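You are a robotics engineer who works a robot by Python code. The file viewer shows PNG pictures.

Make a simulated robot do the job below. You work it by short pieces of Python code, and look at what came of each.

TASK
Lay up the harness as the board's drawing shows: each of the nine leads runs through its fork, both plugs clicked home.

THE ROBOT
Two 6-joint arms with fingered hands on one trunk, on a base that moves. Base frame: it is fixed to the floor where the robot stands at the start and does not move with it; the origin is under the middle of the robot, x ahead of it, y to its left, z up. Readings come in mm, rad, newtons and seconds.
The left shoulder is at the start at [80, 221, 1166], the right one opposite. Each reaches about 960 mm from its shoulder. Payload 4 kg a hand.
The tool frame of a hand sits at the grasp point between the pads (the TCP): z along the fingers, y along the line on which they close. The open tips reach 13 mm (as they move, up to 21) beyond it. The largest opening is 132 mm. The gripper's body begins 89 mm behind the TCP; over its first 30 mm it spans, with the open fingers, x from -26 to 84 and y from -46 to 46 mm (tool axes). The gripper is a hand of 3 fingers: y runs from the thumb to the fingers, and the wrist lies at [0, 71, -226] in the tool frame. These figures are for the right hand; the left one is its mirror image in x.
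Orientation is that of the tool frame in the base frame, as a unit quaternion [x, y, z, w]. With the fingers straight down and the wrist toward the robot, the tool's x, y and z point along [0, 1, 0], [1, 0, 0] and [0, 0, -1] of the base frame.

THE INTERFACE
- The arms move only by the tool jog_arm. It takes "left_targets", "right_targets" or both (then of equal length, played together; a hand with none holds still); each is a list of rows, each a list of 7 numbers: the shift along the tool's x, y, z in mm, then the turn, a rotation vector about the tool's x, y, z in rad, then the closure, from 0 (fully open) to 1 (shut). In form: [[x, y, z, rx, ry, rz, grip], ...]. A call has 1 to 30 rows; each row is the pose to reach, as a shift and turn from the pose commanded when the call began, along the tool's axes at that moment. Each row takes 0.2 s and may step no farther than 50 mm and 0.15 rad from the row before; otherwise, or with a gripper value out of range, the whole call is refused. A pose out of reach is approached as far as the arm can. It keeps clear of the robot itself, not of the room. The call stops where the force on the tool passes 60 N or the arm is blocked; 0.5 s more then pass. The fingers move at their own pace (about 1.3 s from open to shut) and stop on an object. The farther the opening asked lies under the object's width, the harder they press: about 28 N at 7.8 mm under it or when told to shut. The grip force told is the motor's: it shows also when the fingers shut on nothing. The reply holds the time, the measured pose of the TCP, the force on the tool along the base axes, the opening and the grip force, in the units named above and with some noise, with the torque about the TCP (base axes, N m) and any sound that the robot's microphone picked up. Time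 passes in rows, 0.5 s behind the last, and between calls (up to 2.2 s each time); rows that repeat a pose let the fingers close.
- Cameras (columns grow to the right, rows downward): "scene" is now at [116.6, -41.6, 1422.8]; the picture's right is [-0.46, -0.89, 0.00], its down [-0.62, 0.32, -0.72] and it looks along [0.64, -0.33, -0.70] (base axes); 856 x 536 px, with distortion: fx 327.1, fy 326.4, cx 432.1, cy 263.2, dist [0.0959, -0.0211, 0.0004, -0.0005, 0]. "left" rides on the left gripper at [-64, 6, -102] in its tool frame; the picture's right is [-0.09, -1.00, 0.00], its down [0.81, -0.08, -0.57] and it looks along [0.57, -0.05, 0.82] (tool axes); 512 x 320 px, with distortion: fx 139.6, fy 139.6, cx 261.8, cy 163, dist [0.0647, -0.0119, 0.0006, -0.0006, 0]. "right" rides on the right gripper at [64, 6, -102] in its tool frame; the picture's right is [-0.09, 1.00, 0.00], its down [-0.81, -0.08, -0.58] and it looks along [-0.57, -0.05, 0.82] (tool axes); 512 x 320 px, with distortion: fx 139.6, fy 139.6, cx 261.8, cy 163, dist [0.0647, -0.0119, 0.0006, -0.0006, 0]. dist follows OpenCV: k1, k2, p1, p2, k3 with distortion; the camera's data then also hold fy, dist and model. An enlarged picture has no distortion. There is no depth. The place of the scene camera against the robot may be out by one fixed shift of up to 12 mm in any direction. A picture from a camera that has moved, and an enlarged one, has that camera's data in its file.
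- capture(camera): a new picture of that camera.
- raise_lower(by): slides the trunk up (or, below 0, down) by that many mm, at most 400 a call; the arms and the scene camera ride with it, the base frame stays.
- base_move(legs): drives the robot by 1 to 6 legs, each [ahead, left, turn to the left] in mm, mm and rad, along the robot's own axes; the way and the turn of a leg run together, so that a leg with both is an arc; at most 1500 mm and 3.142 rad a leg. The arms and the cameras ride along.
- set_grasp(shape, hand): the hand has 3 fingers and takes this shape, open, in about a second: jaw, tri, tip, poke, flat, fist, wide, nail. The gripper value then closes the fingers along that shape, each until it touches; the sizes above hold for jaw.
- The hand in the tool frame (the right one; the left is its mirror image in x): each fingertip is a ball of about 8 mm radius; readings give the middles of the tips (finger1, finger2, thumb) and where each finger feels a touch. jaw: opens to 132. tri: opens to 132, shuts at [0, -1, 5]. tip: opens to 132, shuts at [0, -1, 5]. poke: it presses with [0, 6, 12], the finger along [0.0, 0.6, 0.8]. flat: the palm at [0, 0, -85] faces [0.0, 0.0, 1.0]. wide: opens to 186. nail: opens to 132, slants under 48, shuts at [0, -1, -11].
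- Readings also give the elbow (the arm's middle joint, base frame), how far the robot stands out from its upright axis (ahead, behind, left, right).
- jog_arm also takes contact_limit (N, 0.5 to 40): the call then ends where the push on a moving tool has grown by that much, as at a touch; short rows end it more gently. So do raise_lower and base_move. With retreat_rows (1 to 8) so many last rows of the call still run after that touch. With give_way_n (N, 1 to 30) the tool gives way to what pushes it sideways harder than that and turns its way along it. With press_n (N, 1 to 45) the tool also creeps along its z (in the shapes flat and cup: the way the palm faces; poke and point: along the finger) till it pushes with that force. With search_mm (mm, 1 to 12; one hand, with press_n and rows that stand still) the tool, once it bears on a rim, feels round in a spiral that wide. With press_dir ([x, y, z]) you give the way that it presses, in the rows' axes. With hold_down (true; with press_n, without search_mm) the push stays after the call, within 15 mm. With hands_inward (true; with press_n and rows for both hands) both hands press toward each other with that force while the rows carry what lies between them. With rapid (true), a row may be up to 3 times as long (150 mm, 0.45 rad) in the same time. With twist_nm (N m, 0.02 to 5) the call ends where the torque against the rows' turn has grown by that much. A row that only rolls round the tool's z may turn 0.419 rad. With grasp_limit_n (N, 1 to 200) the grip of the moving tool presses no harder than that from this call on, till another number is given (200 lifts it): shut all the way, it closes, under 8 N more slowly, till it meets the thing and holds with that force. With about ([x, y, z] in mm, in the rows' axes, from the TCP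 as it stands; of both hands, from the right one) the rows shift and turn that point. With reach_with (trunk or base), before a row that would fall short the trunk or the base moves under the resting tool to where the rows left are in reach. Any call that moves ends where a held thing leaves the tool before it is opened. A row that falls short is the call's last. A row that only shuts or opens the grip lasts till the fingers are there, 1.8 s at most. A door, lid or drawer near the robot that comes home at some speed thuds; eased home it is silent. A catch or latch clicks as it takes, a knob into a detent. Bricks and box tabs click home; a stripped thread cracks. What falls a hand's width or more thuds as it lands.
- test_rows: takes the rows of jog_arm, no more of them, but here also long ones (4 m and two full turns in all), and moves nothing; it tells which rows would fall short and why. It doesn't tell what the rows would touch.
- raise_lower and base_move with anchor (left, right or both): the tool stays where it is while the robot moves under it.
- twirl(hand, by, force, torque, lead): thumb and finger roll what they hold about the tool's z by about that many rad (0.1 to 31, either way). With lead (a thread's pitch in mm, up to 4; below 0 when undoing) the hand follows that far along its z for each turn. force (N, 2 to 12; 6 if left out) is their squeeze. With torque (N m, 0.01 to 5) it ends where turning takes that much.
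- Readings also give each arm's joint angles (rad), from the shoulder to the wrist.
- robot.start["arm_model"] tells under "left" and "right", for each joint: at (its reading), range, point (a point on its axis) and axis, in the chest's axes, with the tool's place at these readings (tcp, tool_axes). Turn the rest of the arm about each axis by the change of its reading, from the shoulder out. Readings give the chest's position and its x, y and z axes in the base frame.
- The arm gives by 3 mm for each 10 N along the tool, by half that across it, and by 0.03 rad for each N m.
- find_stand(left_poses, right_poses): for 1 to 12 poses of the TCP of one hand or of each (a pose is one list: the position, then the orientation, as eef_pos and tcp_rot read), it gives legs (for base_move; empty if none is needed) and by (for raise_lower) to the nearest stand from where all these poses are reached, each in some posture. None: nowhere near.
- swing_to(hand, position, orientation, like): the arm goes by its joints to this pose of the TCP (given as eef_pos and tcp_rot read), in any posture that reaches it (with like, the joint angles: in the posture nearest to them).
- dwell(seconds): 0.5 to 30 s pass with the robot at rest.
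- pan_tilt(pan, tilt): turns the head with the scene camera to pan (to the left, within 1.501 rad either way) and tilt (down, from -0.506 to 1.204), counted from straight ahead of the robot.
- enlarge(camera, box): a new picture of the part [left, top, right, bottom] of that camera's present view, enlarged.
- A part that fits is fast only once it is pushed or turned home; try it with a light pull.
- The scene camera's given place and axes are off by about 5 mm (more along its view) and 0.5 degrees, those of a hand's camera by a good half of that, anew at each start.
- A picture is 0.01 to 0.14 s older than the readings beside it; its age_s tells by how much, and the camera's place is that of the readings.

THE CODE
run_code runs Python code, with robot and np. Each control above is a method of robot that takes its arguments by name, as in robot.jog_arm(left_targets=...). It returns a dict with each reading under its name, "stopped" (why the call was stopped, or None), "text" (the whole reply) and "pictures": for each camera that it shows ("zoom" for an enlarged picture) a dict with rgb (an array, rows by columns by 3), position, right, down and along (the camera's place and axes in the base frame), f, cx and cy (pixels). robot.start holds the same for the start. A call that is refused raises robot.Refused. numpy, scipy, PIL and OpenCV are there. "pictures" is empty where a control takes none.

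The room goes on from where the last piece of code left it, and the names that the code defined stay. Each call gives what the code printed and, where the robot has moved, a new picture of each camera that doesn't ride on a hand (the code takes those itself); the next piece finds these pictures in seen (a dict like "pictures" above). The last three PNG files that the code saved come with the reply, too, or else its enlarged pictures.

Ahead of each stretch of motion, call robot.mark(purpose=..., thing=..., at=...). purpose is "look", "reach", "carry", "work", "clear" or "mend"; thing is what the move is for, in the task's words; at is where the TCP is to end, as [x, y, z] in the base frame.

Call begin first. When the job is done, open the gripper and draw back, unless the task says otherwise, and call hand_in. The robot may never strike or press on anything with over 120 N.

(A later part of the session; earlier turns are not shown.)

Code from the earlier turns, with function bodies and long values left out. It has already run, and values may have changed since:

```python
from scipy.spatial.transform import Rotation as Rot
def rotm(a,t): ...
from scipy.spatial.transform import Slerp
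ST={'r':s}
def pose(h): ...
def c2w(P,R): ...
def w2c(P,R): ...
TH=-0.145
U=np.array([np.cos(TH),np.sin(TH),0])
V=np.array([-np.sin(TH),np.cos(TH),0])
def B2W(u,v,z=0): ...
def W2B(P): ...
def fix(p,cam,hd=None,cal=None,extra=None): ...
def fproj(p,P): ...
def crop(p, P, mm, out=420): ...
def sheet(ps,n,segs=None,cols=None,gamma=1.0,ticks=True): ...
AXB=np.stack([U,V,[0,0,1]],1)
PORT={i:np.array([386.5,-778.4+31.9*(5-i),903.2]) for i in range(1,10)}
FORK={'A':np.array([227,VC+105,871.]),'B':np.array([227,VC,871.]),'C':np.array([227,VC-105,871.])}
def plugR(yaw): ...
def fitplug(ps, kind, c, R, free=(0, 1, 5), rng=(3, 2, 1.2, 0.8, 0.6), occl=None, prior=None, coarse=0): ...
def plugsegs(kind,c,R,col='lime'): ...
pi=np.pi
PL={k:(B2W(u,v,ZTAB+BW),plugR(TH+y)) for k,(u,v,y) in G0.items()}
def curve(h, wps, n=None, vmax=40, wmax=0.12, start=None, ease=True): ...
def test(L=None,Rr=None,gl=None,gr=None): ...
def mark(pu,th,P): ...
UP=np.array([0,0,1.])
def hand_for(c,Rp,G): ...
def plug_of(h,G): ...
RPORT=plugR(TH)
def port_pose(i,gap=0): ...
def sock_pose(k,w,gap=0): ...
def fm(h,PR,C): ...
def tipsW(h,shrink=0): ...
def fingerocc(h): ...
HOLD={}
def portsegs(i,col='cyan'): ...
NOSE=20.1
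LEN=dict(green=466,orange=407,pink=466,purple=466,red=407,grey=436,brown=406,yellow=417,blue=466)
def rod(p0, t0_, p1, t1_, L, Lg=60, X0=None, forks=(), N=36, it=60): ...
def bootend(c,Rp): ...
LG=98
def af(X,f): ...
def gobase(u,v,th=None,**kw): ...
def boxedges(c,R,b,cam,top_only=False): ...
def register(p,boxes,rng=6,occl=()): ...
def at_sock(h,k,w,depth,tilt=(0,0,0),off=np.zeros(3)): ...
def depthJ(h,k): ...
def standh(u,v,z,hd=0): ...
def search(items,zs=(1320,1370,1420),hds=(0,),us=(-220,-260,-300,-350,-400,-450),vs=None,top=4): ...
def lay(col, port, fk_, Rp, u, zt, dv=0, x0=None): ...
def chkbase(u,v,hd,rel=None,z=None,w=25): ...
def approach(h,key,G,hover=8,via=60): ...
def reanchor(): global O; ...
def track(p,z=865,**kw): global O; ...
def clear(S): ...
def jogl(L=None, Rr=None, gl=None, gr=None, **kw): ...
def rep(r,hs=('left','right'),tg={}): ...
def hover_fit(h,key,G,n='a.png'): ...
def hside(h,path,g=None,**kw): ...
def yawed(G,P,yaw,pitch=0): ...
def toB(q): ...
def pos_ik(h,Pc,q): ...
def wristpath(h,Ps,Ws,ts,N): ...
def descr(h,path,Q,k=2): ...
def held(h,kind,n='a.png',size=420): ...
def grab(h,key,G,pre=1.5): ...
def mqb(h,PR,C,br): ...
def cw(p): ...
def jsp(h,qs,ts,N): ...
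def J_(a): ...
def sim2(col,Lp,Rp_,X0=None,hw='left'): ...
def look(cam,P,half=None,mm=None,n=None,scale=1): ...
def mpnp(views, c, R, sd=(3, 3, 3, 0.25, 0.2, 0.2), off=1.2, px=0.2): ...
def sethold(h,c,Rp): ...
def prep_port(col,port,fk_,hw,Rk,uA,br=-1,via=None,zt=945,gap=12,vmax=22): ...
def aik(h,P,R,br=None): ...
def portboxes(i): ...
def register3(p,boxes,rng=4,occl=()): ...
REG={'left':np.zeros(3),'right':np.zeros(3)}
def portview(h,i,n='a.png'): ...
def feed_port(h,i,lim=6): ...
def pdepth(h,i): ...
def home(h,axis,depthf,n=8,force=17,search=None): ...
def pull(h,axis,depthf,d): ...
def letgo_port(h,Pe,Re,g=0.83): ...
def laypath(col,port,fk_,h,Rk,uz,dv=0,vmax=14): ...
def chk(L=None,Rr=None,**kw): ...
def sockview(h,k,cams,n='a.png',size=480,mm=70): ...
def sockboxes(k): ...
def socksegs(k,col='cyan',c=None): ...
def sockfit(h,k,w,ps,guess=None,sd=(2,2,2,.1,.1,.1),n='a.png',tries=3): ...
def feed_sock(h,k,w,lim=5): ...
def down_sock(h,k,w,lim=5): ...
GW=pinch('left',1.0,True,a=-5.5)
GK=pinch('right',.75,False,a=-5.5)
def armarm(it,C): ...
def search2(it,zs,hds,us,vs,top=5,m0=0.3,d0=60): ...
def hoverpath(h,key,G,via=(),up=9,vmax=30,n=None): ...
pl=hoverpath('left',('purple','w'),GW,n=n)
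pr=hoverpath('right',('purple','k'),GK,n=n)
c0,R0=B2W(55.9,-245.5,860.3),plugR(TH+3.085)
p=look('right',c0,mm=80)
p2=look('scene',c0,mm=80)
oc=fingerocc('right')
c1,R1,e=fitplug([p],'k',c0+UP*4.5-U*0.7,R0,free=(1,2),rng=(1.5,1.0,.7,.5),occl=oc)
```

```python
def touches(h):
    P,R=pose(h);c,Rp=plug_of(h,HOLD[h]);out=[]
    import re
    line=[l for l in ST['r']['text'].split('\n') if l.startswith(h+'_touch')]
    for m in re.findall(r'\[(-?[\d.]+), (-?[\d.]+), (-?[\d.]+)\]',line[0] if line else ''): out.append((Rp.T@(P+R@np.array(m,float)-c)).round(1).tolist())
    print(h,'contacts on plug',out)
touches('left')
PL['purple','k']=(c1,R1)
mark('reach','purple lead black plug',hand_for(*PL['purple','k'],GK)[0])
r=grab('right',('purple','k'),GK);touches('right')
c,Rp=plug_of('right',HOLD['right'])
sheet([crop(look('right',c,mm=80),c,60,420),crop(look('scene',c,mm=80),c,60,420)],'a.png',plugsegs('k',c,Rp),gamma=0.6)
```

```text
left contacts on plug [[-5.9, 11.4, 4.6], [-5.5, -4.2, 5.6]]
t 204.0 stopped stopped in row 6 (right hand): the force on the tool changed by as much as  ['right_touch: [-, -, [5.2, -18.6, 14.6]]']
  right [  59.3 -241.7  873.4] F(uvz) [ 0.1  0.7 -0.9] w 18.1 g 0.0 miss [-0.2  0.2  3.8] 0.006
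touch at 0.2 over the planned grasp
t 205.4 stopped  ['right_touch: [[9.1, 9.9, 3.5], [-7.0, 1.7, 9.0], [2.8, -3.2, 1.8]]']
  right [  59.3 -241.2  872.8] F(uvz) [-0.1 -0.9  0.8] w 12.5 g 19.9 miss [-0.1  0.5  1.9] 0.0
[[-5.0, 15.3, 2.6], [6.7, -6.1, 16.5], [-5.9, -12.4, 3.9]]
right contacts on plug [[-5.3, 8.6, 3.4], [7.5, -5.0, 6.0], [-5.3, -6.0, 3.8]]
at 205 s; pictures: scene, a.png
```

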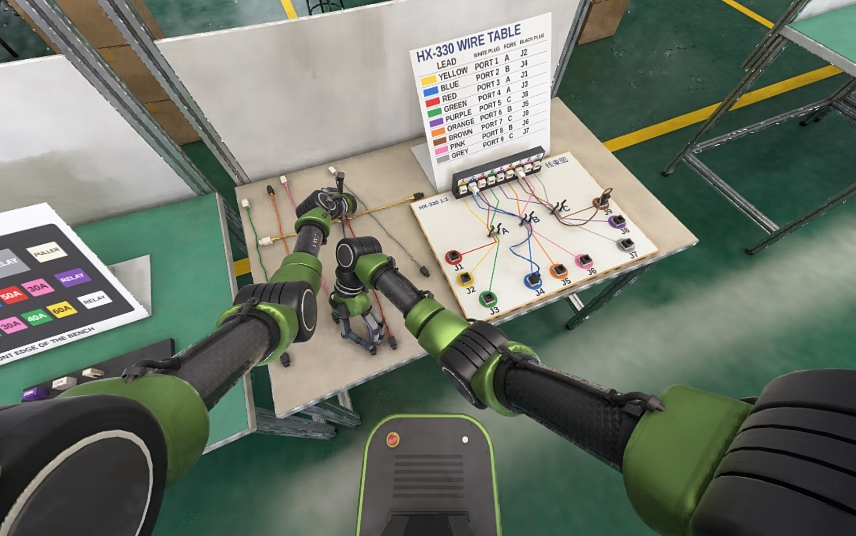

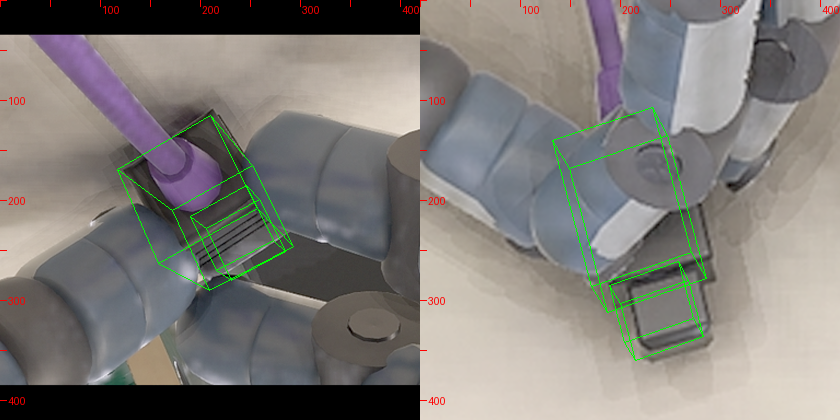

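```python
c,Rp=plug_of('left',HOLD['left']);sethold('left',c+Rp@np.array([0,3.6,3.5]),Rp)
c,Rp=plug_of('right',HOLD['right']);sethold('right',c+Rp@np.array([0,1.3,0]),Rp)
def Rk_(yaw,pitch): return plugR(TH+pi+yaw)@rotm([0,1,0],pitch)
CP=standh(-390,-827,1450,0)
for yaw in(0.6,0,-0.5,-1.0):
  for pitch in(0.5,0.9):
    Rk=Rk_(yaw,pitch)
    for u in(0,40,80):
        a=lay('purple',5,'C',Rk,u,925);PR=hand_for(a[0],Rk,HOLD['right'])
        print(yaw,pitch,W2B(a[0]).round(),a[1],a[2],fm('right',PR,CP))
```

```text
tips [[-0.7, -11.8, 14.3], [-6.8, 12.8, 0.5], [-6.9, -14.1, 1.9]]
tips [[-5.0, 14.0, 2.6], [6.7, -7.4, 16.5], [-5.9, -13.7, 3.9]]
0.6 0.5 [    0. -1107.   995.] (-0.0, 924.9, -46.0) 1117 -0.40 [0.2, 0.0, 2.1, 0.6, -2.4, 1.7]
0.6 0.5 [   40. -1099.  1041.] (-0.0, 925.0, -52.0) 358 -0.47 [0.2, 0.2, 2.1, 0.7, -2.5, 1.8]
0.6 0.5 [   80. -1084.  1083.] (0.0, 925.0, -57.0) 135 -0.50 [0.1, 0.3, 2.0, 0.8, -2.5, 2.0]
0.6 0.9 [   -0. -1105.   977.] (-0.0, 925.5, -45.0) 1316 -0.18 [0.4, -0.1, 2.2, 0.8, -2.2, 1.4]
0.6 0.9 [   40. -1100.  1015.] (0.0, 925.0, -51.0) 377 -0.22 [0.4, -0.0, 2.2, 0.9, -2.2, 1.5]
0.6 0.9 [   80. -1089.  1054.] (0.0, 925.0, -57.0) 121 -0.24 [0.3, 0.1, 2.2, 0.9, -2.3, 1.7]
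0 0.5 [    0. -1080.  1009.] (-0.0, 925.0, -48.0) 732 -0.14 [0.2, 0.0, 2.2, 0.7, -2.1, 2.2]
0 0.5 [   40. -1056.  1067.] (0.0, 925.0, -55.0) 204 -0.22 [0.1, 0.2, 2.2, 0.7, -2.2, 2.4]
0 0.5 [   80. -1016.  1112.] (-0.0, 925.0, -61.0) 42 -0.24 [0.0, 0.4, 2.1, 0.7, -2.2, 2.6]
0 0.9 [   -0. -1087.   982.] (-0.2, 924.9, -46.0) 960 0.12 [0.3, -0.3, 2.4, 0.7, -1.8, 1.9]
0 0.9 [   40. -1069.  1034.] (0.1, 925.1, -54.0) 217 0.15 [0.2, -0.1, 2.4, 0.6, -1.9, 2.1]
0 0.9 [   80. -1030.  1083.] (-0.1, 925.0, -61.0) 12 0.09 [0.1, 0.1, 2.3, 0.6, -1.9, 2.2]
-0.5 0.5 [   -0. -1057.  1014.] (-0.1, 924.9, -48.0) 637 0.08 [0.2, -0.0, 2.3, 0.5, -1.9, 2.6]
-0.5 0.5 [   40. -1016.  1078.] (0.1, 924.9, -55.0) 160 -0.03 [0.0, 0.2, 2.2, 0.5, -2.0, 2.8]
-0.5 0.5 [  80. -966. 1120.] (0.0, 925.0, -60.0) 33 -0.07 [-0.1, 0.3, 2.2, 0.5, -2.1, 3.0]
-0.5 0.9 [   -0. -1072.   983.] (0.1, 924.6, -47.0) 841 0.06 [0.1, -0.3, 2.4, 0.3, -1.4, 2.4]
-0.5 0.9 [   40. -1035.  1045.] (0.0, 924.9, -55.0) 141 0.14 [-0.0, -0.1, 2.4, 0.2, -1.6, 2.6]
-0.5 0.9 [  80. -967. 1098.] (0.0, 925.1, -61.0) -18 0.20 [-0.3, 0.1, 2.4, 0.1, -1.8, 2.8]
-1.0 0.5 [    0. -1042.  1007.] (-0.2, 925.0, -47.0) 731 -0.05 [0.1, -0.1, 2.3, 0.3, -1.7, 3.1]
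-1.0 0.5 [  40. -991. 1074.] (0.5, 925.3, -53.0) 186 -0.05 [-0.0, 0.1, 2.3, 0.2, -1.9, -3.1]
-1.0 0.5 [  80. -948. 1113.] (0.0, 925.0, -58.0) 66 0.03 [-0.2, 0.3, 2.2, 0.2, -2.0, -3.0]
-1.0 0.9 [   -0. -1063.   978.] (-0.0, 925.0, -46.0) 939 -0.02 [-0.1, -0.3, 2.4, -0.1, -1.4, 3.0]
-1.0 0.9 [   40. -1008.  1046.] (-0.4, 925.2, -55.0) 126 -0.12 [-0.3, -0.1, 2.4, -0.2, -1.6, 3.1]
-1.0 0.9 [  80. -942. 1095.] (-0.1, 925.1, -59.0) 3 -0.09 [-0.4, 0.2, 2.3, -0.3, -1.8, -3.1]
at 205 s; pictures: none, as the robot has not moved
```

```python
Rk=Rk_(-0.3,0.9)
def simpl(col,port,fk_,plugs,X=None,n=5,show=True,forks=None):
    # plugs: list of (centre in bench, Rp)
    prev=None
    for cB,Rp in plugs:
        for t in ([1] if prev is None else np.linspace(0,1,n+1)[1:]):
            c=np.array(cB,float) if prev is None else prev[0]+(np.array(cB,float)-prev[0])*t
            Rq=Rp if prev is None else Slerp([0,1],Rot.from_matrix([prev[1],Rp]))(t).as_matrix()
            X=rod(PORT[port]-[32,0,0],np.array([-1.,0,0]),*bootend(B2W(*c),Rq),LEN[col]+2,LG,X0=X,forks=forks or (fk_,),it=150)
        prev=(np.array(cB,float),Rp)
        ten=(np.linalg.norm(np.diff(X,axis=0),axis=1).mean()-(LEN[col]+2)/36)*3000
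        if show: print(np.round(cB),af(X,fk_),'ten',round(ten))
    return X
a=lay('purple',5,'C',Rk,60,945);print(W2B(a[0]),a[1:3]);a2=lay('purple',5,'C',Rk,45,905);print(W2B(a2[0]),a2[1:3])
X=simpl('purple',5,'C',[(W2B(a[0]),Rk),(W2B(a2[0]),Rk),((10,-1010,985),Rk),((-10,-980,950),Rk),((-20,-940,930),Rk),((-25,-900,915),Rk),((-25,-870,905),Rk)],a[3])
```

```text
[   60.   -1022.6   1092.31] ((-0.0, 945.0, -56.0), 114)
[   45.   -1044.51  1022.14] ((0.0, 905.0, -57.0), 69)
[   60. -1023.  1092.] (-0.0, 945.0, -56.0) ten 114
[   45. -1045.  1022.] (1.2, 904.1, -57.0) ten 73
[   10 -1010   985] (7.0, 880.3, -51.0) ten 29
[ -10 -980  950] (6.9, 872.9, -51.0) ten -65
[ -20 -940  930] (6.7, 872.8, -53.0) ten -130
[ -25 -900  915] (6.7, 872.8, -52.0) ten -158
[ -25 -870  905] (6.9, 872.9, -50.0) ten -171
at 205 s; pictures: none, as the robot has not moved
```

```python
def arcpt(f,ang,r,z):
    rh=np.sqrt(max(r*r-(z-910)**2,1));return np.array([FORK[f][0]-rh*np.cos(ang),FORK[f][1]+rh*np.sin(ang),z])
Rk=Rk_(-0.3,0.8)
a=lay('purple',5,'C',Rk,55,945);a2=lay('purple',5,'C',Rk,35,917);print(W2B(a[0]),a[1:3],W2B(a2[0]),a2[1:3])
for r_ in(285,295):
    pts=[(W2B(a[0]),Rk),(W2B(a2[0]),Rk)]+[(arcpt('C',an,r_,z),Rk) for an,z in((-.5,1005),(-.35,975),(-.2,945),(-.05,920),(.1,900))]
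    X=simpl('purple',5,'C',pts,a[3],n=8)
    for cp in(CP,standh(-450,-827,1420,0)): print([fm('right',hand_for(B2W(*c),R_,HOLD['right']),cp)[:5] for c,R_ in pts])
```

```text
[   55.   -1022.3   1095.36] ((0.0, 945.0, -56.0), 143) [   35.   -1048.83  1033.24] ((-0.1, 917.2, -55.0), 161)
[   55. -1022.  1095.] (0.0, 945.0, -56.0) ten 143
[   35. -1049.  1033.] (-0.1, 917.2, -55.0) ten 161
[   -9. -1012.  1005.] (4.9, 900.0, -47.0) ten 196
[ -34. -979.  975.] (8.3, 887.6, -43.0) ten 124
[ -50. -940.  945.] (8.7, 873.0, -40.0) ten 84
[ -57. -898.  920.] (8.5, 873.0, -41.0) ten -43
[ -56. -855.  900.] (8.3, 873.0, -41.0) ten -103
['0.06 ', '0.20 ', '0.14 ', '0.16 ', '0.22 ', '0.16 ', '0.02 ']
['0.02 ', '0.16 ', '0.24 ', '0.24 ', '0.28 ', '0.25 ', '0.14 ']
[   55. -1022.  1095.] (0.0, 945.0, -56.0) ten 143
[   35. -1049.  1033.] (-0.1, 917.2, -55.0) ten 161
[  -18. -1017.  1005.] (4.1, 917.4, -46.0) ten 246
[ -43. -982.  975.] (8.4, 894.5, -40.0) ten 268
[ -60. -942.  945.] (9.0, 882.4, -37.0) ten 172
[ -67. -898.  920.] (9.1, 873.1, -35.0) ten 81
[ -66. -854.  900.] (9.0, 873.2, -36.0) ten -32
['0.06 ', '0.20 ', '0.12 ', '0.14 ', '0.20 ', '0.13 ', '-0.01']
['0.02 ', '0.16 ', '0.21 ', '0.21 ', '0.25 ', '0.23 ', '0.12 ']
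at 205 s; pictures: none, as the robot has not moved
```

```python
Rk=Rk_(-0.15,0.9)
a=lay('purple',5,'C',Rk,50,945)
pts=[(W2B(a[0]),Rk)]+[(arcpt('C',an,298,z),Rk) for an,z in((-.5,1005),(-.2,945),(0,910))]
items=[('left',hand_for(*port_pose(5,20),HOLD['left']))]+[('right',hand_for(B2W(*c),R_,HOLD['right'])) for c,R_ in pts]+[('right',hand_for(*sock_pose('J8',-U,15),HOLD['right'])),('left',hand_for(*port_pose(5,0),HOLD['left']))]
o=search2(items,(1400,1450,1490),(0,),(-390,-430,-470),(-780,-820,-860,-900),top=6,d0=30)
C=standh(*o[0][1:5]);print([fm(h,PR,C) for h,PR in items])
```

```text
(np.float64(0.75), -430, -860, 1490, 0, [0.4, 0.3, 0.26, 0.37, 0.22, 0.22, 0.41], 226)
(np.float64(0.7), -470, -860, 1450, 0, [0.38, 0.21, 0.27, 0.35, 0.3, 0.23, 0.3], 226)
(np.float64(0.66), -470, -900, 1450, 0, [0.41, 0.24, 0.3, 0.36, 0.2, 0.34, 0.36], 221)
(np.float64(0.59), -430, -860, 1450, 0, [0.31, 0.18, 0.18, 0.27, 0.22, 0.22, 0.34], 228)
(np.float64(0.58), -470, -820, 1450, 0, [0.35, 0.17, 0.27, 0.32, 0.43, 0.23, 0.18], 228)
(np.float64(0.44), -430, -820, 1490, 0, [0.37, 0.26, 0.13, 0.34, 0.37, 0.13, 0.32], 228)
['0.40 [-0.2, 0.5, 0.9, -2.5, 0.7, -2.5]', '0.30 [-0.0, 0.0, 2.3, 0.5, -1.7, 2.3]', '0.26 [-0.1, -0.3, 2.3, 0.4, -1.4, 2.3]', '0.37 [-0.5, -0.4, 2.2, 0.2, -1.2, 2.6]', '0.22 [-0.7, -0.3, 2.0, 0.1, -1.0, 2.8]', '0.22 [-0.1, -0.3, 1.7, 1.0, -0.6, 1.2]', '0.41 [-0.2, 0.6, 0.7, -2.4, 0.7, -2.5]']
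at 205 s; pictures: none, as the robot has not moved
```

```python
SP=(-465,-880,1450,0);CP=standh(*SP);print([fm(h,PR,CP)[:5] for h,PR in items])
def relto(PR,C):
    # the pose that, at the present stand, has the same place on the chest as PR has at stand C
    return c2w(C[1].T@(PR[0]-C[0]),C[1].T@PR[1])
def simboth(col,pl,pr,hw='left',every=2):
    X=None;out=[]
    for i in range(0,len(pl),every):
        X,ten,zm=sim2(col,pl[i],pr[i],X,hw);out.append((i,ten,zm))
    print('lead (row,tension,low z)',out);return X
TL=relto(hand_for(B2W(300,-778,1085),RPORT,HOLD['left']),CP);TR=relto(hand_for(B2W(45,-1025,1125),Rk,HOLD['right']),CP)
Pl,Rl=pose('left');Pr,Rr_=pose('right')
pr=curve('right',[(Pr+UP*45+U*6,Rr_),((Pr+TR[0])/2+UP*25,Slerp([0,1],Rot.from_matrix([Rr_,TR[1]]))(.45).as_matrix()),TR],vmax=26)
pl=curve('left',[(Pl+UP*45-U*6,Rl),((Pl+TL[0])/2+UP*35+U*15,Slerp([0,1],Rot.from_matrix([Rl,TL[1]]))(.45).as_matrix()),TL],n=len(pr))
print(W2B(TL[0]),W2B(TR[0]));ok=chk(pl,pr);X=simboth('purple',pl,pr);test(pl,pr)
chkbase(SP[0],SP[1],0,rel={'left':w2c(*TL),'right':w2c(*TR)})
```

```text
['0.38 ', '0.22 ', '0.27 ', '0.36 ', '0.24 ', '0.28 ', '0.38 ']
[ 430.22 -451.61 1093.03] [ 107.55 -570.05 1135.34]
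left 21 rows; joint margin 0.18@14 jump 0.06 clear tips -10@0 fingers 3 body 27 cam 87 arm 140 q_end [-0.16  0.41  0.    1.63 -2.69  1.32 -2.06]
right 21 rows; joint margin 0.04@13 jump 0.11 clear tips -4@0 fingers 17 body 52 cam 36 arm 173 q_end [-0.14  0.26  0.    2.27  0.41 -1.91  2.5 ]
arm-arm 14@4
left plug clearance min -4@0 end 210
right plug clearance min 0@0 end 242
lead (row,tension,low z) [(0, -148, 854), (2, -74, 854), (4, 196, 860), (6, 114, 875), (8, 49, 891), (10, 4, 909), (12, -29, 930), (14, -53, 952), (16, -70, 972), (18, -82, 991), (20, -90, 1006)]
test: every row is in reach
base way {'left': (192, 0, 0.18, [293.0, -784.0, 1092.0]), 'right': (186, 6, 0.1, [42.0, -1019.0, 1133.0])}
at 205 s; pictures: scene
```

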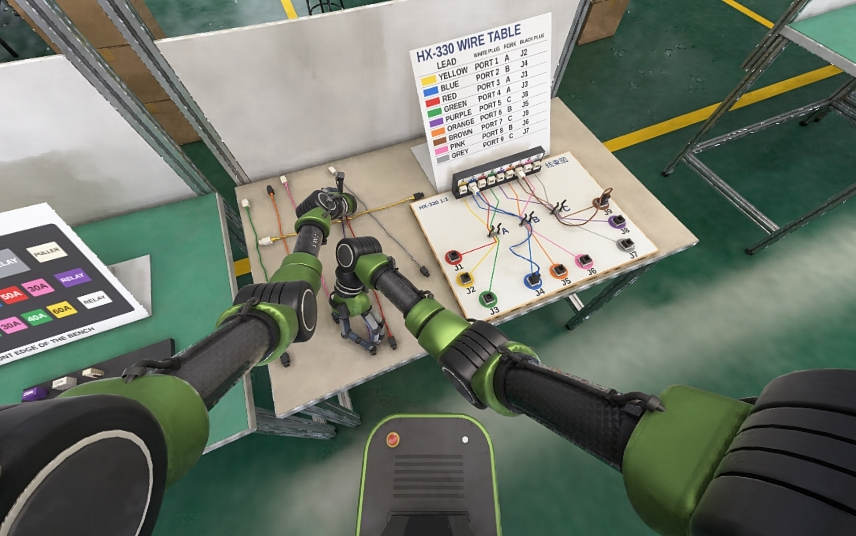

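```python
def mid(A,Bq,t,tr=None,off=0):
    return A[0]+(Bq[0]-A[0])*t+off,Slerp([0,1],Rot.from_matrix([A[1],Bq[1]]))(t if tr is None else tr).as_matrix()
TL=relto(hand_for(B2W(300,-778,1060),RPORT,HOLD['left']),CP);TR=relto(hand_for(B2W(45,-1025,1110),Rk,HOLD['right']),CP)
A_l,A_r=pose('left'),pose('right')
pr=curve('right',[mid(A_r,TR,0,.1,UP*60+U*6-V*4),mid(A_r,TR,.45,.65,UP*30),TR],vmax=28)
pl=curve('left',[mid(A_l,TL,0,0,UP*60-U*8),mid(A_l,TL,.45,.45,UP*40+U*15),TL],n=len(pr))
ok=chk(pl,pr);X=simboth('purple',pl,pr)
if ok and test(pl,pr):
    mark('carry','purple lead',hand_for(*port_pose(5,21),HOLD['left'])[0])
    r=jogl(pl,pr)
    c,Rp=plug_of('right',HOLD['right']);cl,Rl=plug_of('left',HOLD['left'])
    sheet([crop(look('right',c,mm=80),c,60,420),crop(look('scene',c,mm=80),c,60,420),crop(look('left',cl,mm=80),cl,60,420)],'a.png',plugsegs('k',c,Rp)+plugsegs('w',cl,Rl),gamma=0.7)
```

```text
left 18 rows; joint margin 0.19@17 jump 0.08 clear tips -7@0 fingers 6 body 30 cam 90 arm 142 q_end [-0.16  0.39  0.    1.58 -2.68  1.26 -2.09]
right 18 rows; joint margin 0.14@17 jump 0.14 clear tips -1@0 fingers 21 body 57 cam 42 arm 177 q_end [-0.14  0.22  0.    2.26  0.41 -1.86  2.48]
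arm-arm 10@3
left plug clearance min -1@0 end 185
right plug clearance min 4@0 end 227
lead (row,tension,low z) [(0, -136, 854), (2, 193, 854), (4, 160, 873), (6, 75, 889), (8, 12, 906), (10, -29, 925), (12, -56, 944), (14, -74, 963), (16, -85, 979)]
test: every row is in reach
t 210.3 stopped  ['left_touch: [-, [8.9, 8.6, 3.9], [2.2, -4.7, 2.4]]', 'right_touch: [[8.4, 10.1, 4.1], -, [1.9, -3.3, 3.4]]']
  left [ 430.5 -451.3 1067.4] F(uvz) [-0.  -0.5 -0.3] w 6.8 g 21.8 miss [ 0.4  0.3 -0.6] 0.004
  right [ 107.5 -571.4 1117. ] F(uvz) [-0.1  0.9 -0.5] w 8.0 g 21.9 miss [-0.  -1.3 -3.3] 0.007
at 210 s; pictures: scene, a.png
```

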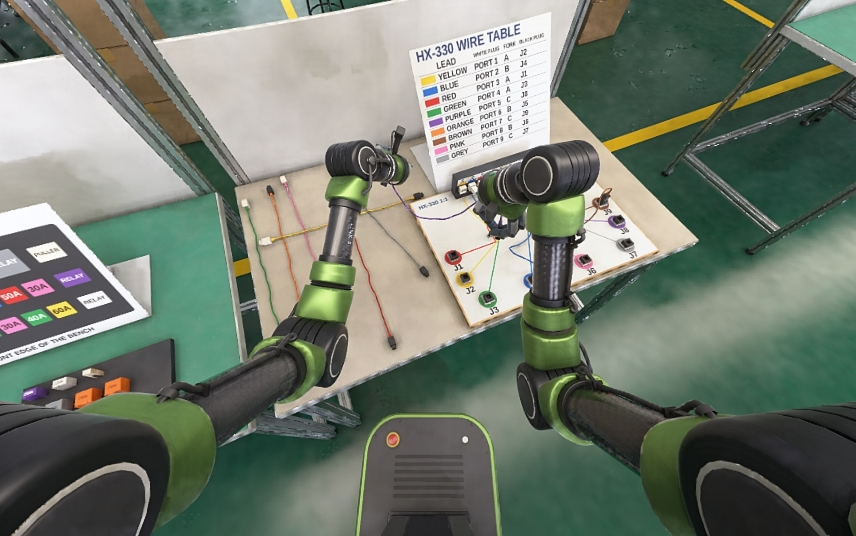

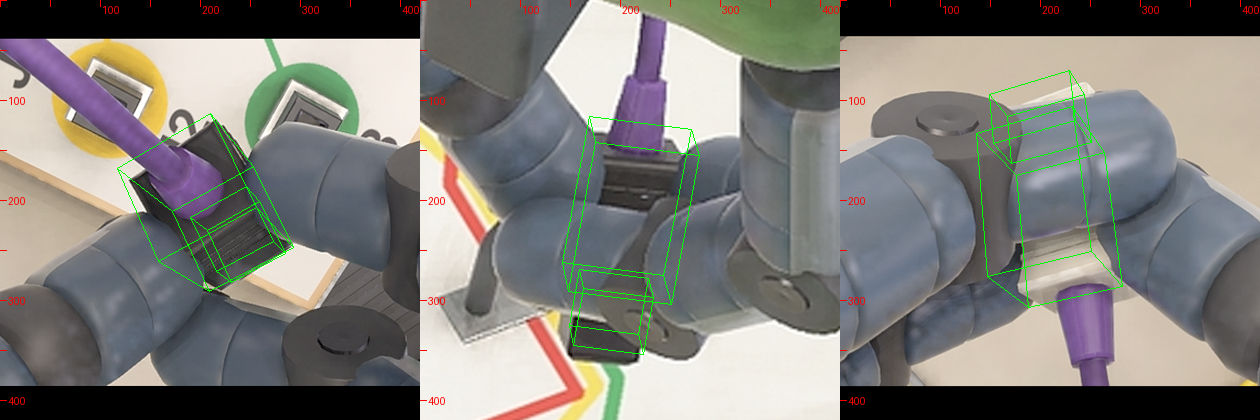

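```python
if chkbase(SP[0],SP[1],0):
    r=gobase(SP[0],SP[1],TH)
    c,Rp=plug_of('left',HOLD['left']);sethold('left',c+Rp@np.array([0,-3,-1]),Rp)
    pl,pr=prep_port('purple',5,'C','left',Rk,55,gap=14)
    ok=chk(pl,pr);X=simboth('purple',pl,pr);print(af(X,'C'));test(pl,pr)
```

```text
base way {'left': (167, 14, 0.19, [294.0, -782.0, 1066.0]), 'right': (168, 6, 0.15, [43.0, -1018.0, 1115.0])}
t 214.2 stopped  ['left_touch: [-, [8.2, 8.2, 3.8], [2.5, -4.8, 3.2]]', 'right_touch: [[8.5, 9.2, 4.8], -, [1.2, -4.1, 2.9]]']
  left [ 290.8 -779.7 1068. ] F(uvz) [ 0.2  0.7 -0.2] w 6.8 g 22.0
  right [   40.2 -1015.8  1116.9] F(uvz) [ 0.  -1.   0.7] w 7.4 g 21.9
base [-462.21 -877.81] -0.0020000000000000018
tips [[-2.0, -10.6, 16.0], [-7.3, 14.1, 2.0], [-5.8, -12.5, 1.7]]
black at [   55. -1040.  1083.] ((0.0, 945.2, -55.0), 168) (np.float64(4.695414736229639), 0.0012870949539330948)
left 8 rows; joint margin 0.20@0 jump 0.11 clear tips 22@7 fingers 35 body 21 cam 119 arm 139 q_end [-0.14  0.55  0.    0.86 -2.48  0.79 -2.46]
right 8 rows; joint margin 0.16@0 jump 0.01 clear tips 193@6 fingers 223 body 280 cam 317 arm 1027 q_end [-0.09  0.15  0.    2.25  0.43 -1.8   2.41]
arm-arm 179@0
left plug clearance min 27@7 end 27
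right plug clearance min 198@7 end 198
lead (row,tension,low z) [(0, -84, 975), (2, -64, 956), (4, -21, 935), (6, 68, 914)]
(37.6, 922.7, -52.0)
test: every row is in reach
at 214 s; pictures: scene
```

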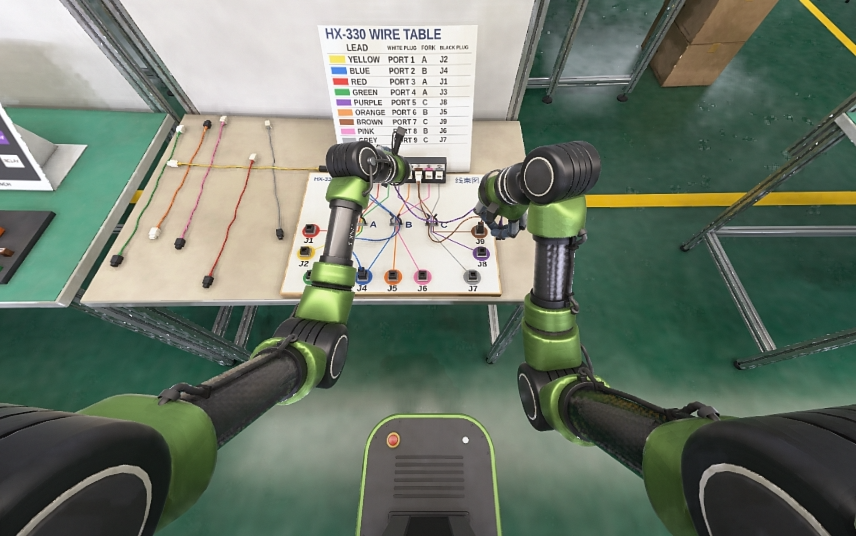

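```python
r=jogl(pl,pr)
p=portview('left',5)
c,Rp=plug_of('left',HOLD['left'])
sheet([p],'b.png',plugsegs('w',c,Rp),gamma=1.5)
```

```text
t 217.1 stopped  ['left_touch: [-, [9.3, 8.3, 4.4], [2.4, -5.1, 3.3]]', 'right_touch: [[9.0, 8.5, 4.1], -, [1.9, -3.4, 2.6]]']
  left [ 347.  -784.1  911.4] F(uvz) [-0.2  0.3 -0.6] w 6.2 g 22.3 miss [ 1.2 -2.6  0.7] 0.004
  right [   36.1 -1034.8  1090.7] F(uvz) [ 0.4 -0.6  0.4] w 7.4 g 22.3 miss [ 0.1 -0.9 -0.6] 0.006
register left [-0.  -0.2 -0.1] score 0.56 663
 with depth [-0.  -0.5  0.1]
expected [[496.0, 298.0], [479.0, 682.0], [494.0, 808.0]]
at 217 s; pictures: scene, a.png, b.png
```

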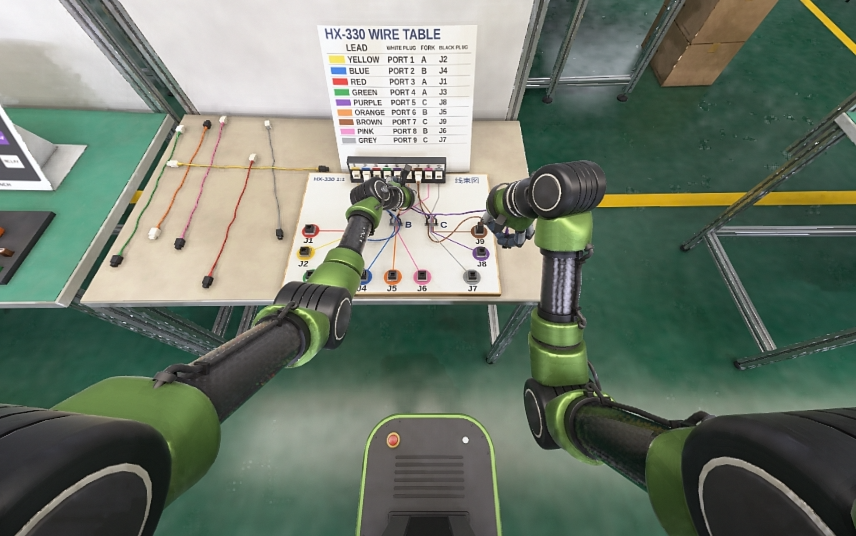

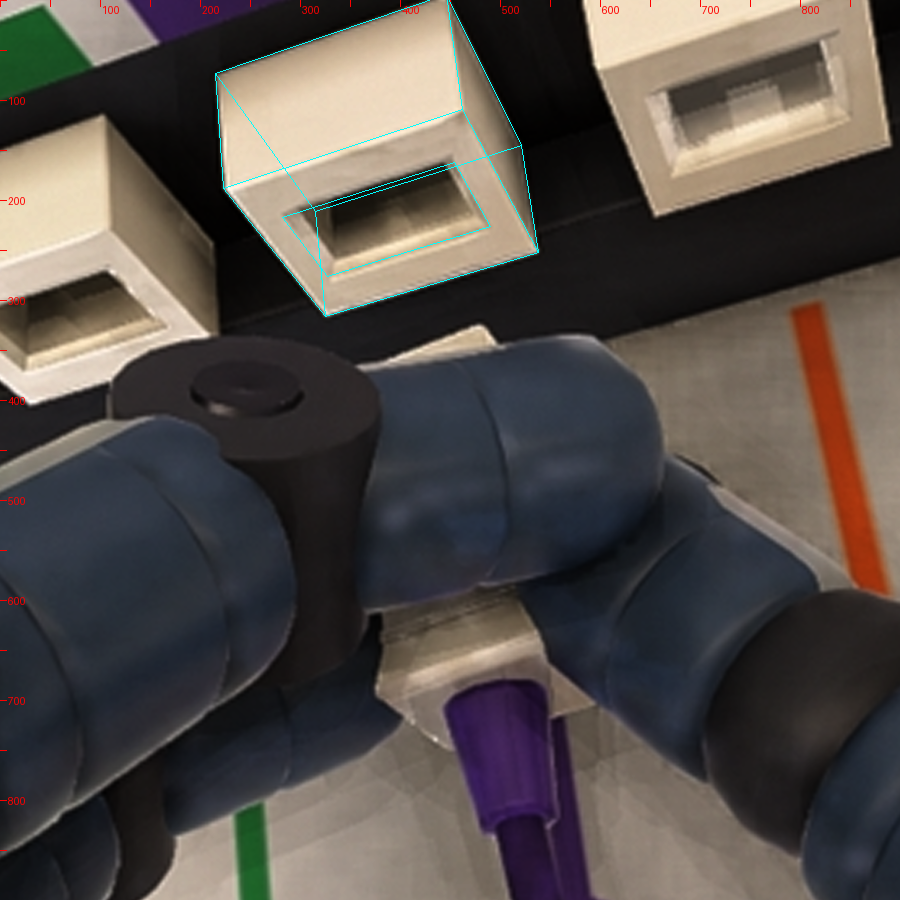

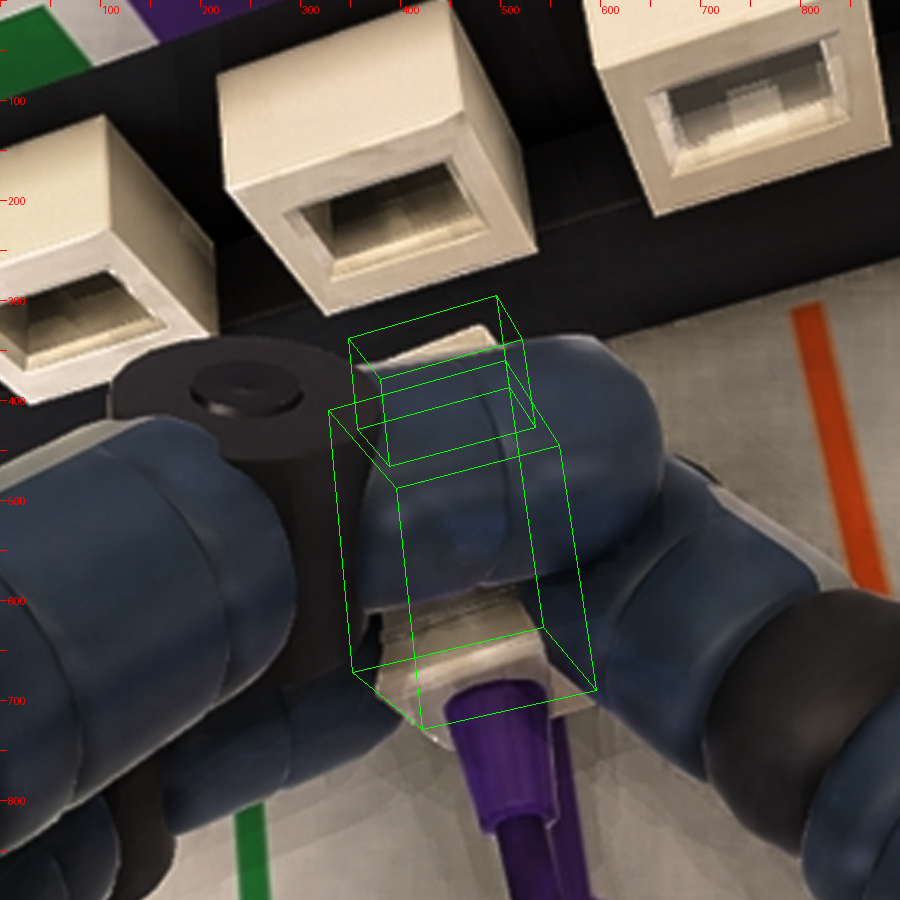

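```python
c,Rp=plug_of('left',HOLD['left'])
pts=[((19.4,-6.3,3.4),(484,326)),((-11,0,0),(496,703)),((-21,0,0),(519,818))]
lines=[((19.4,-6,3.4),(19.4,6,3.4),[(392,357),(470,328)]),((-11,-7,7),(-11,7,7),[(400,684),(525,648)])]
c1,R1=mpnp([(p,pts,lines)],c,Rp,sd=(2,2,1.5,.05,.05,.08))
sheet([p],'b.png',plugsegs('w',c1,R1),gamma=1.5)
sethold('left',c1,R1);touches('left')
sheet([crop(look(cm,c1,mm=90),c1,70,450) for cm in('scene','right')],'a.png',plugsegs('w',c1,R1),gamma=1.0)
```

```text
pnp d [-1.2  0.2 -1.5] [0.019, 0.033, 0.085] off [] sd [0.56 0.31 1.05 0.04 0.02 0.01] res [ 0.  -0.1 -0.1 -0.4  0.1  0.2  0.   0.1  0.1 -0.1]
tips [[-2.3, -10.4, 17.6], [-5.0, 14.5, 3.0], [-5.8, -12.2, 3.2]]
left contacts on plug [[-4.7, 9.0, 2.6], [-5.4, -6.1, 3.4]]
at 217 s; pictures: b.png, a.png
```

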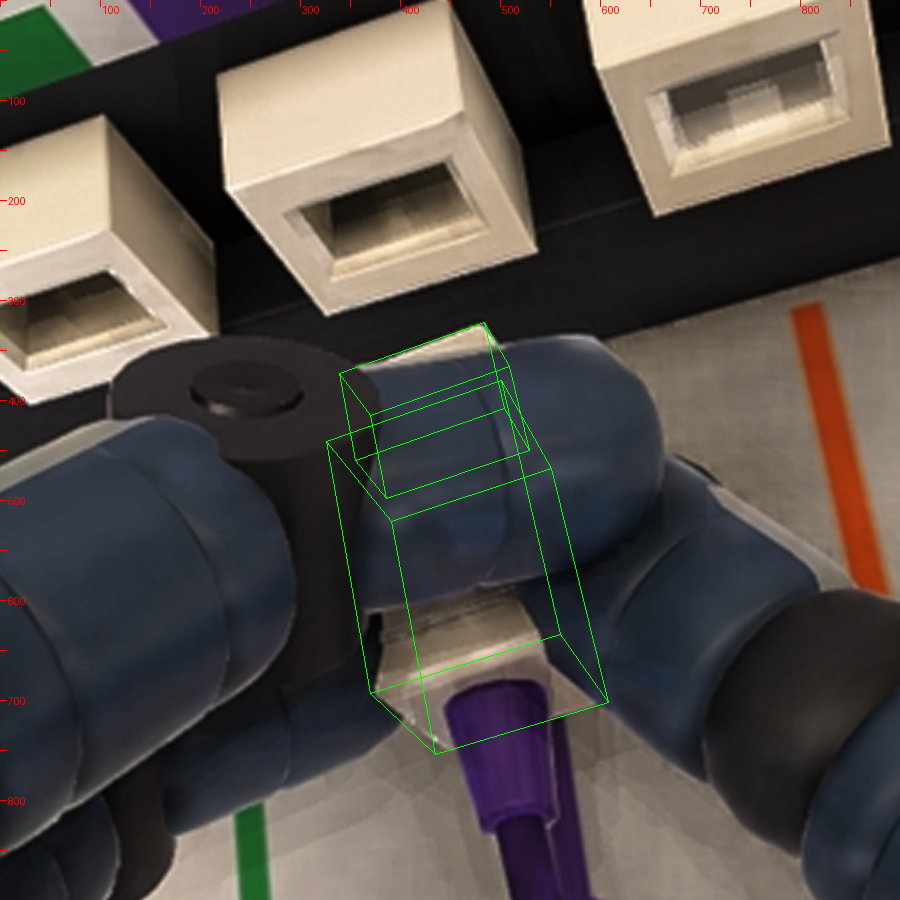

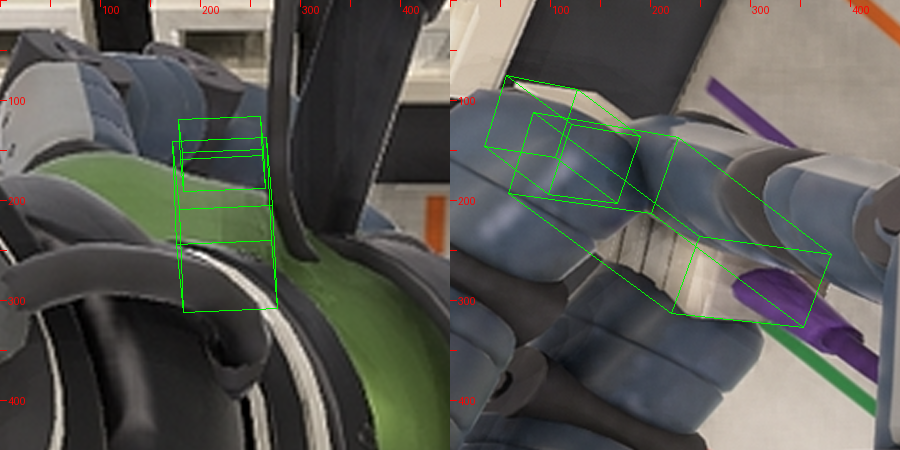

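```python
mark('work','purple lead white plug into port 5',hand_for(*port_pose(5),HOLD['left'])[0])
r=feed_port('left',5)
c,Rp=plug_of('left',HOLD['left']);print(W2B(c+Rp[:,0]*NOSE+REG['left'])-PORT[5])
sheet([crop(look(cm,c,mm=110),c+U*8,70,450) for cm in('left','right')],'a.png',plugsegs('w',c,Rp),gamma=1.2)
```

```text
t 220.1 stopped stopped in row 12 (left hand): the force on the tool changed by as much as  ['left_touch: [-, [8.4, 8.3, 3.7], [1.7, -5.6, 3.0]]']
  left [ 361.1 -781.1  911. ] F(uvz) [-2.9 -0.1  0.5] w 6.2 g 22.1 miss [-10.3  -0.6  -0.9] 0.006
depth 0.6
[ 0.63 -0.54 -0.99]
at 220 s; pictures: scene, a.png
```

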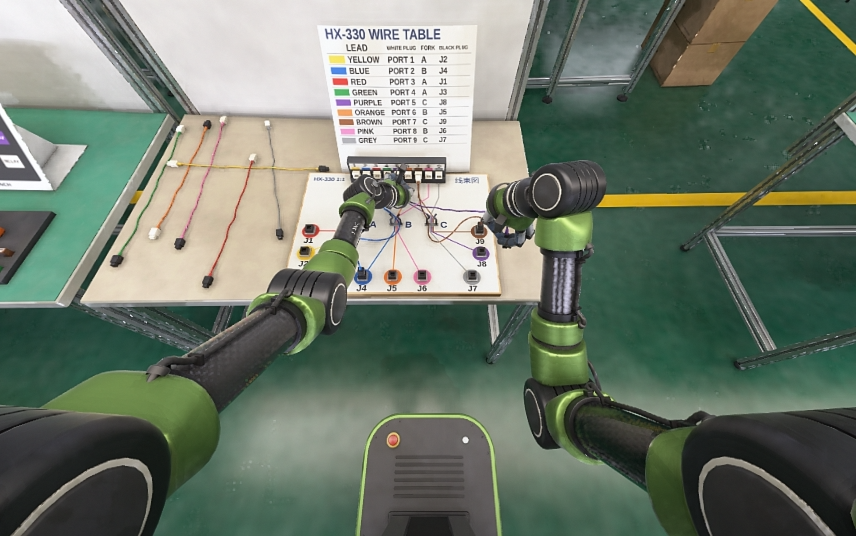

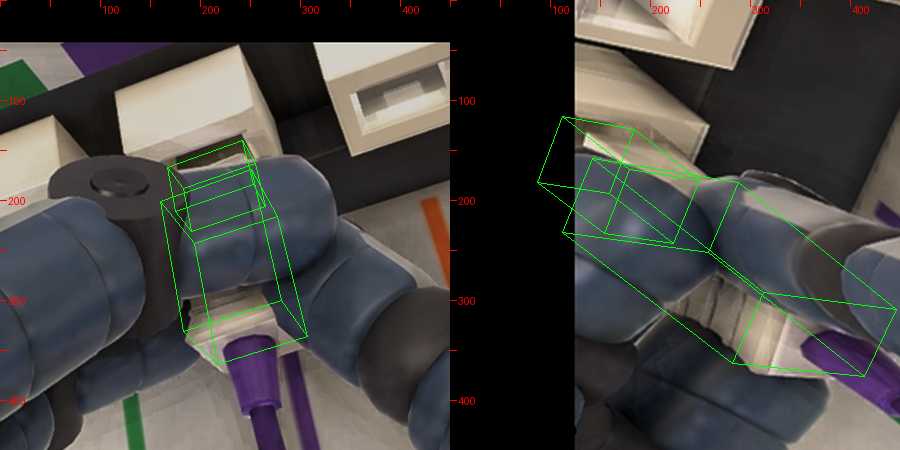

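```python
p=portview('left',5,n=None)
cm_=B2W(*PORT[5])
z=look('right',cm_,mm=120);print(fproj(fix(robot.capture(camera='right')['pictures']['right'],'right'),cm_))
pr_=dict(p);pr_['position']=p['position']+REG['left']
sheet([pr_],'a.png',portsegs(5),gamma=1.3)
p2=crop(z,c+U*8,60,900);sheet([p2],'b.png',portsegs(5),gamma=1.2)
```

```text
register left [ 0.4 -0.2  0.1] score 0.53 472
 with depth [ 0.6 -0.  -0.1]
expected [[486.0, 297.0], [496.0, 674.0], [522.0, 797.0]]
[[-1.73 49.57]]
at 220 s; pictures: a.png, b.png
```

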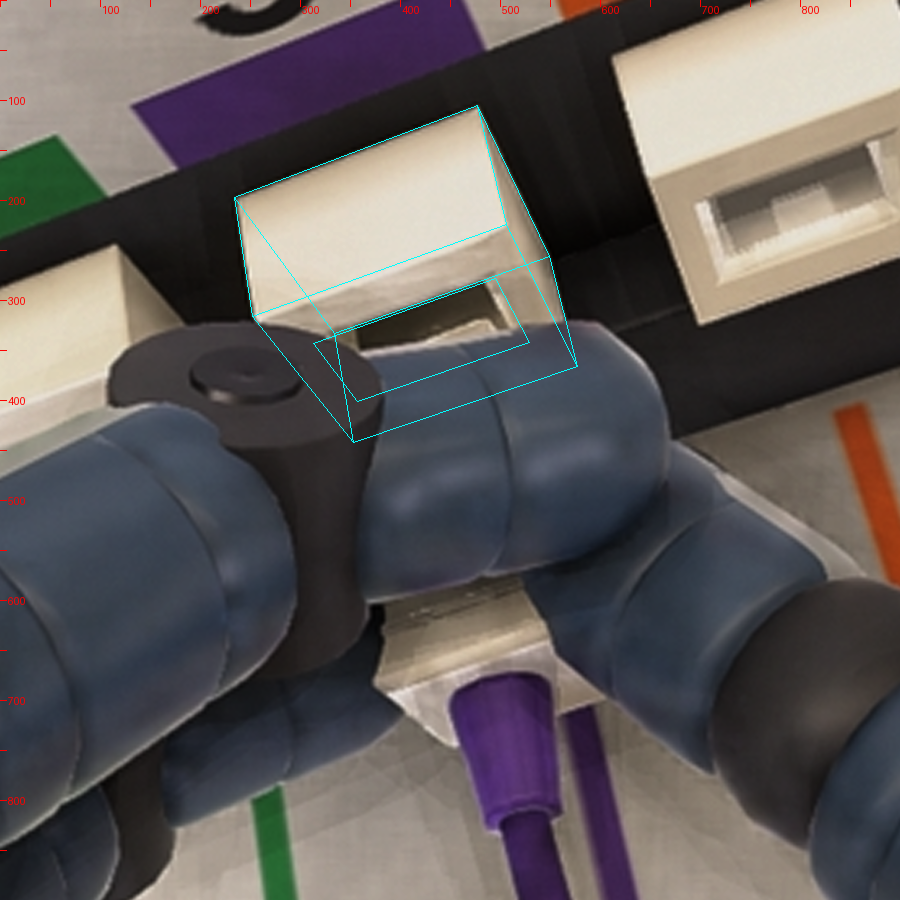

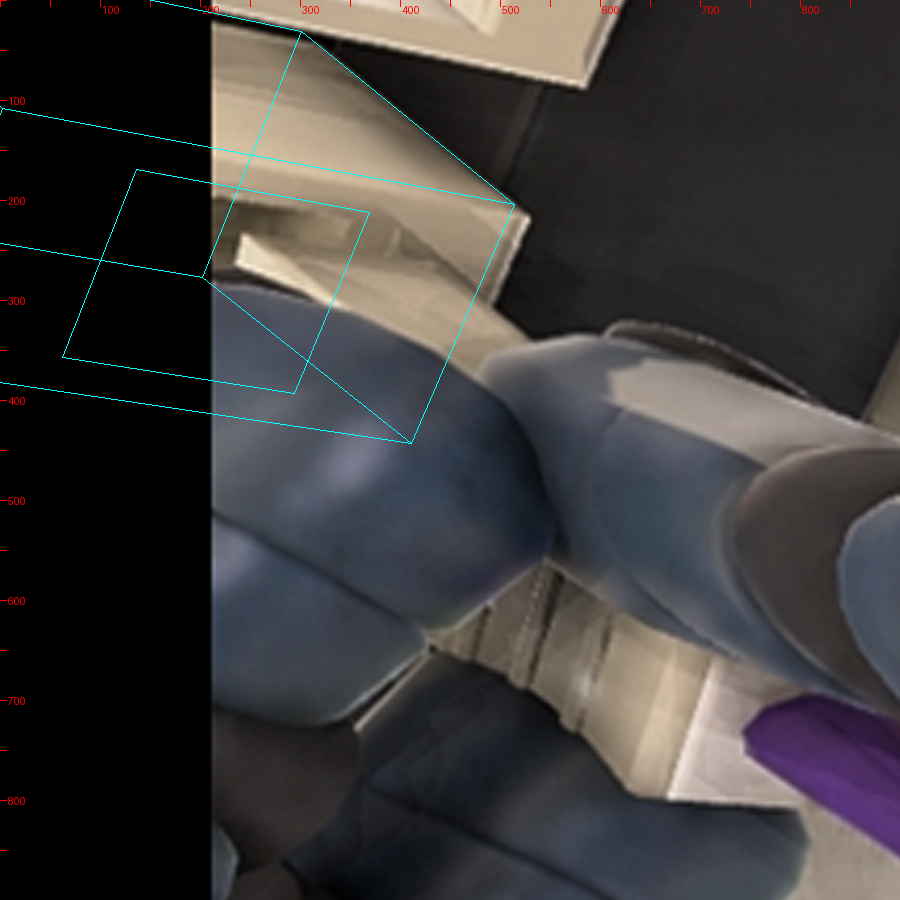

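```python
def feed_rel(h,axis,shift,back=2.0,depth=11,lim=6):
    P,R=pose(h);P1=P+shift
    path=[(P-axis*back+shift*0.5,R),(P1-axis*back,R),(P1-axis*back,R)]+[(P1+axis*d,R) for d in np.arange(-1,depth,1.0)]
    return hside(h,path,contact_limit=lim)
c,Rp=plug_of('left',HOLD['left']);nose=B2W(*PORT[5])-REG['left']+V*0.3-UP*3.0;sethold('left',nose-Rp[:,0]*NOSE,Rp)
r=feed_rel('left',U,UP*3.3)
c,Rp=plug_of('left',HOLD['left']);print(W2B(c+Rp[:,0]*NOSE+REG['left'])-PORT[5])
p=portview('left',5)
```

```text
tips [[-1.1, -10.7, 19.4], [-4.0, 12.9, 3.7], [-4.5, -12.5, 5.0]]
t 223.0 stopped stopped in row 11 (left hand): the force on the tool changed by as much as  ['left_touch: [-, [9.4, 8.4, 4.7], [1.6, -5.1, 3.5]]']
  left [ 363.1 -781.2  914.3] F(uvz) [-1.2  0.7 -0.1] w 6.2 g 21.7 miss [-8.  -0.1  0. ] 0.003
[2.05 0.15 0.32]
register left [-0.   0.2  0. ] score 0.55 378
 with depth [ 0.4  0.3 -0.7]
expected [[487.0, 297.0], [496.0, 676.0], [522.0, 801.0]]
at 223 s; pictures: scene, a.png
```

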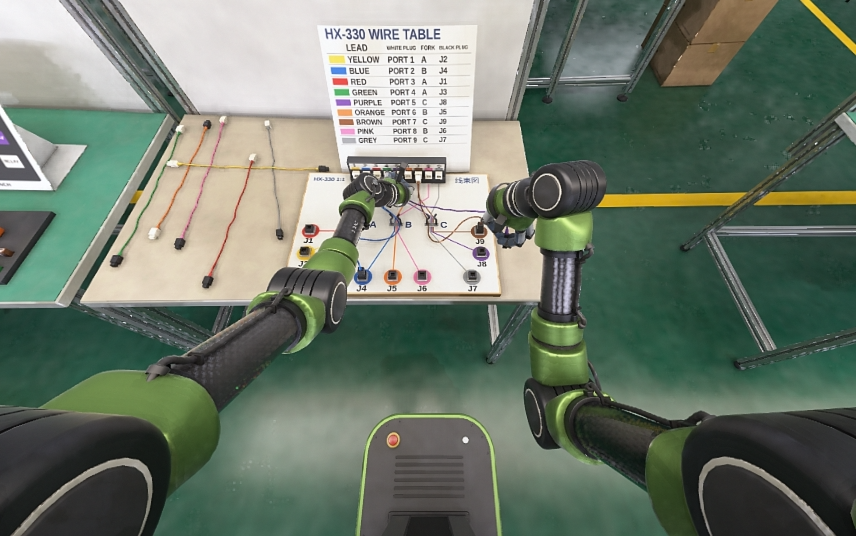

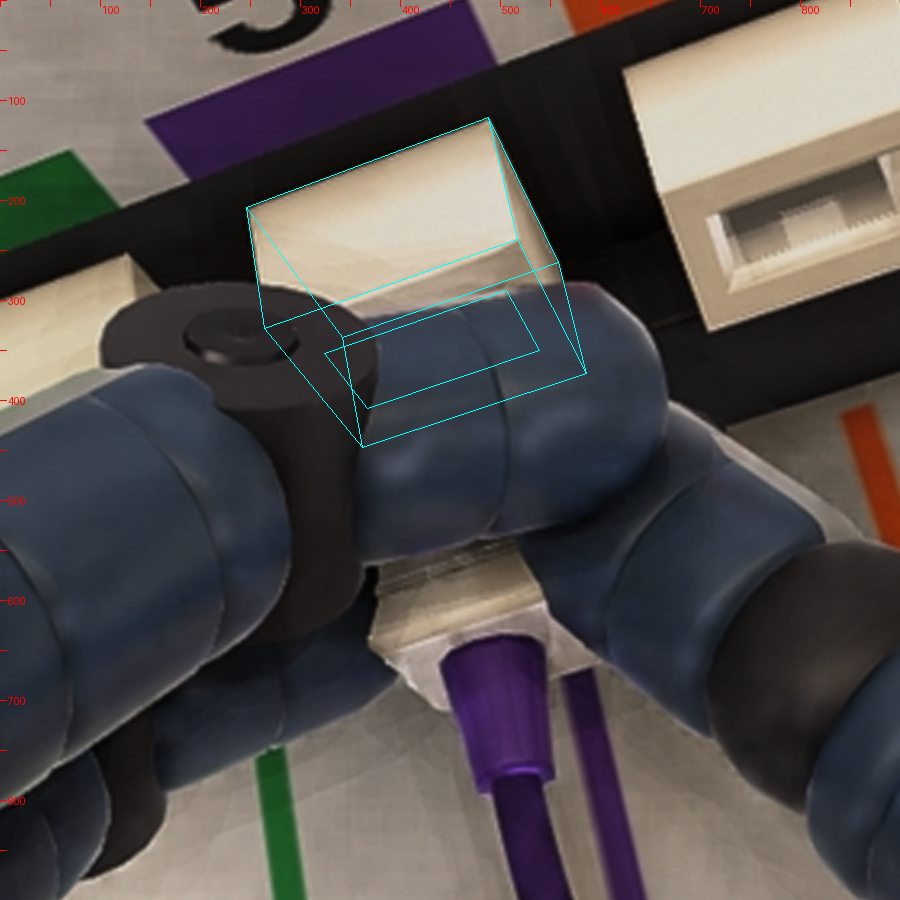

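```python
ok=home('left',U,lambda:round(pdepth('left',5),1));print(ok)
p=portview('left',5)
```

```text
t 225.5 stopped  ['left_mean force: [-11.21, 1.26, 1.34]', 'left_touch: [-, [9.1, 8.1, 2.9], [1.9, -6.5, 3.6]]', 'heard: snap']
  left [ 371.4 -779.6  912.8] F(uvz) [-13.8  -1.3   2.2] w 6.7 g 21.9 miss [ 8.4  1.3 -1.5] 0.003
depth 10.2
t 226.6 stopped  ['left_mean force: [6.49, -2.04, -2.61]', 'left_touch: [-, [9.4, 7.9, 4.3], [1.9, -4.5, 3.3]]']
  left [ 368.4 -780.5  913.2] F(uvz) [ 8.   0.7 -2.4] w 6.2 g 21.7 miss [ 8.  -0.8  0.4] 0.007
pull 6.7 N depth 7.3
True
register left [-0.2  0.4  0. ] score 0.55 312
 with depth [ 0.3  0.5 -0.8]
expected [[487.0, 297.0], [496.0, 677.0], [521.0, 803.0]]
at 227 s; pictures: scene, a.png
```

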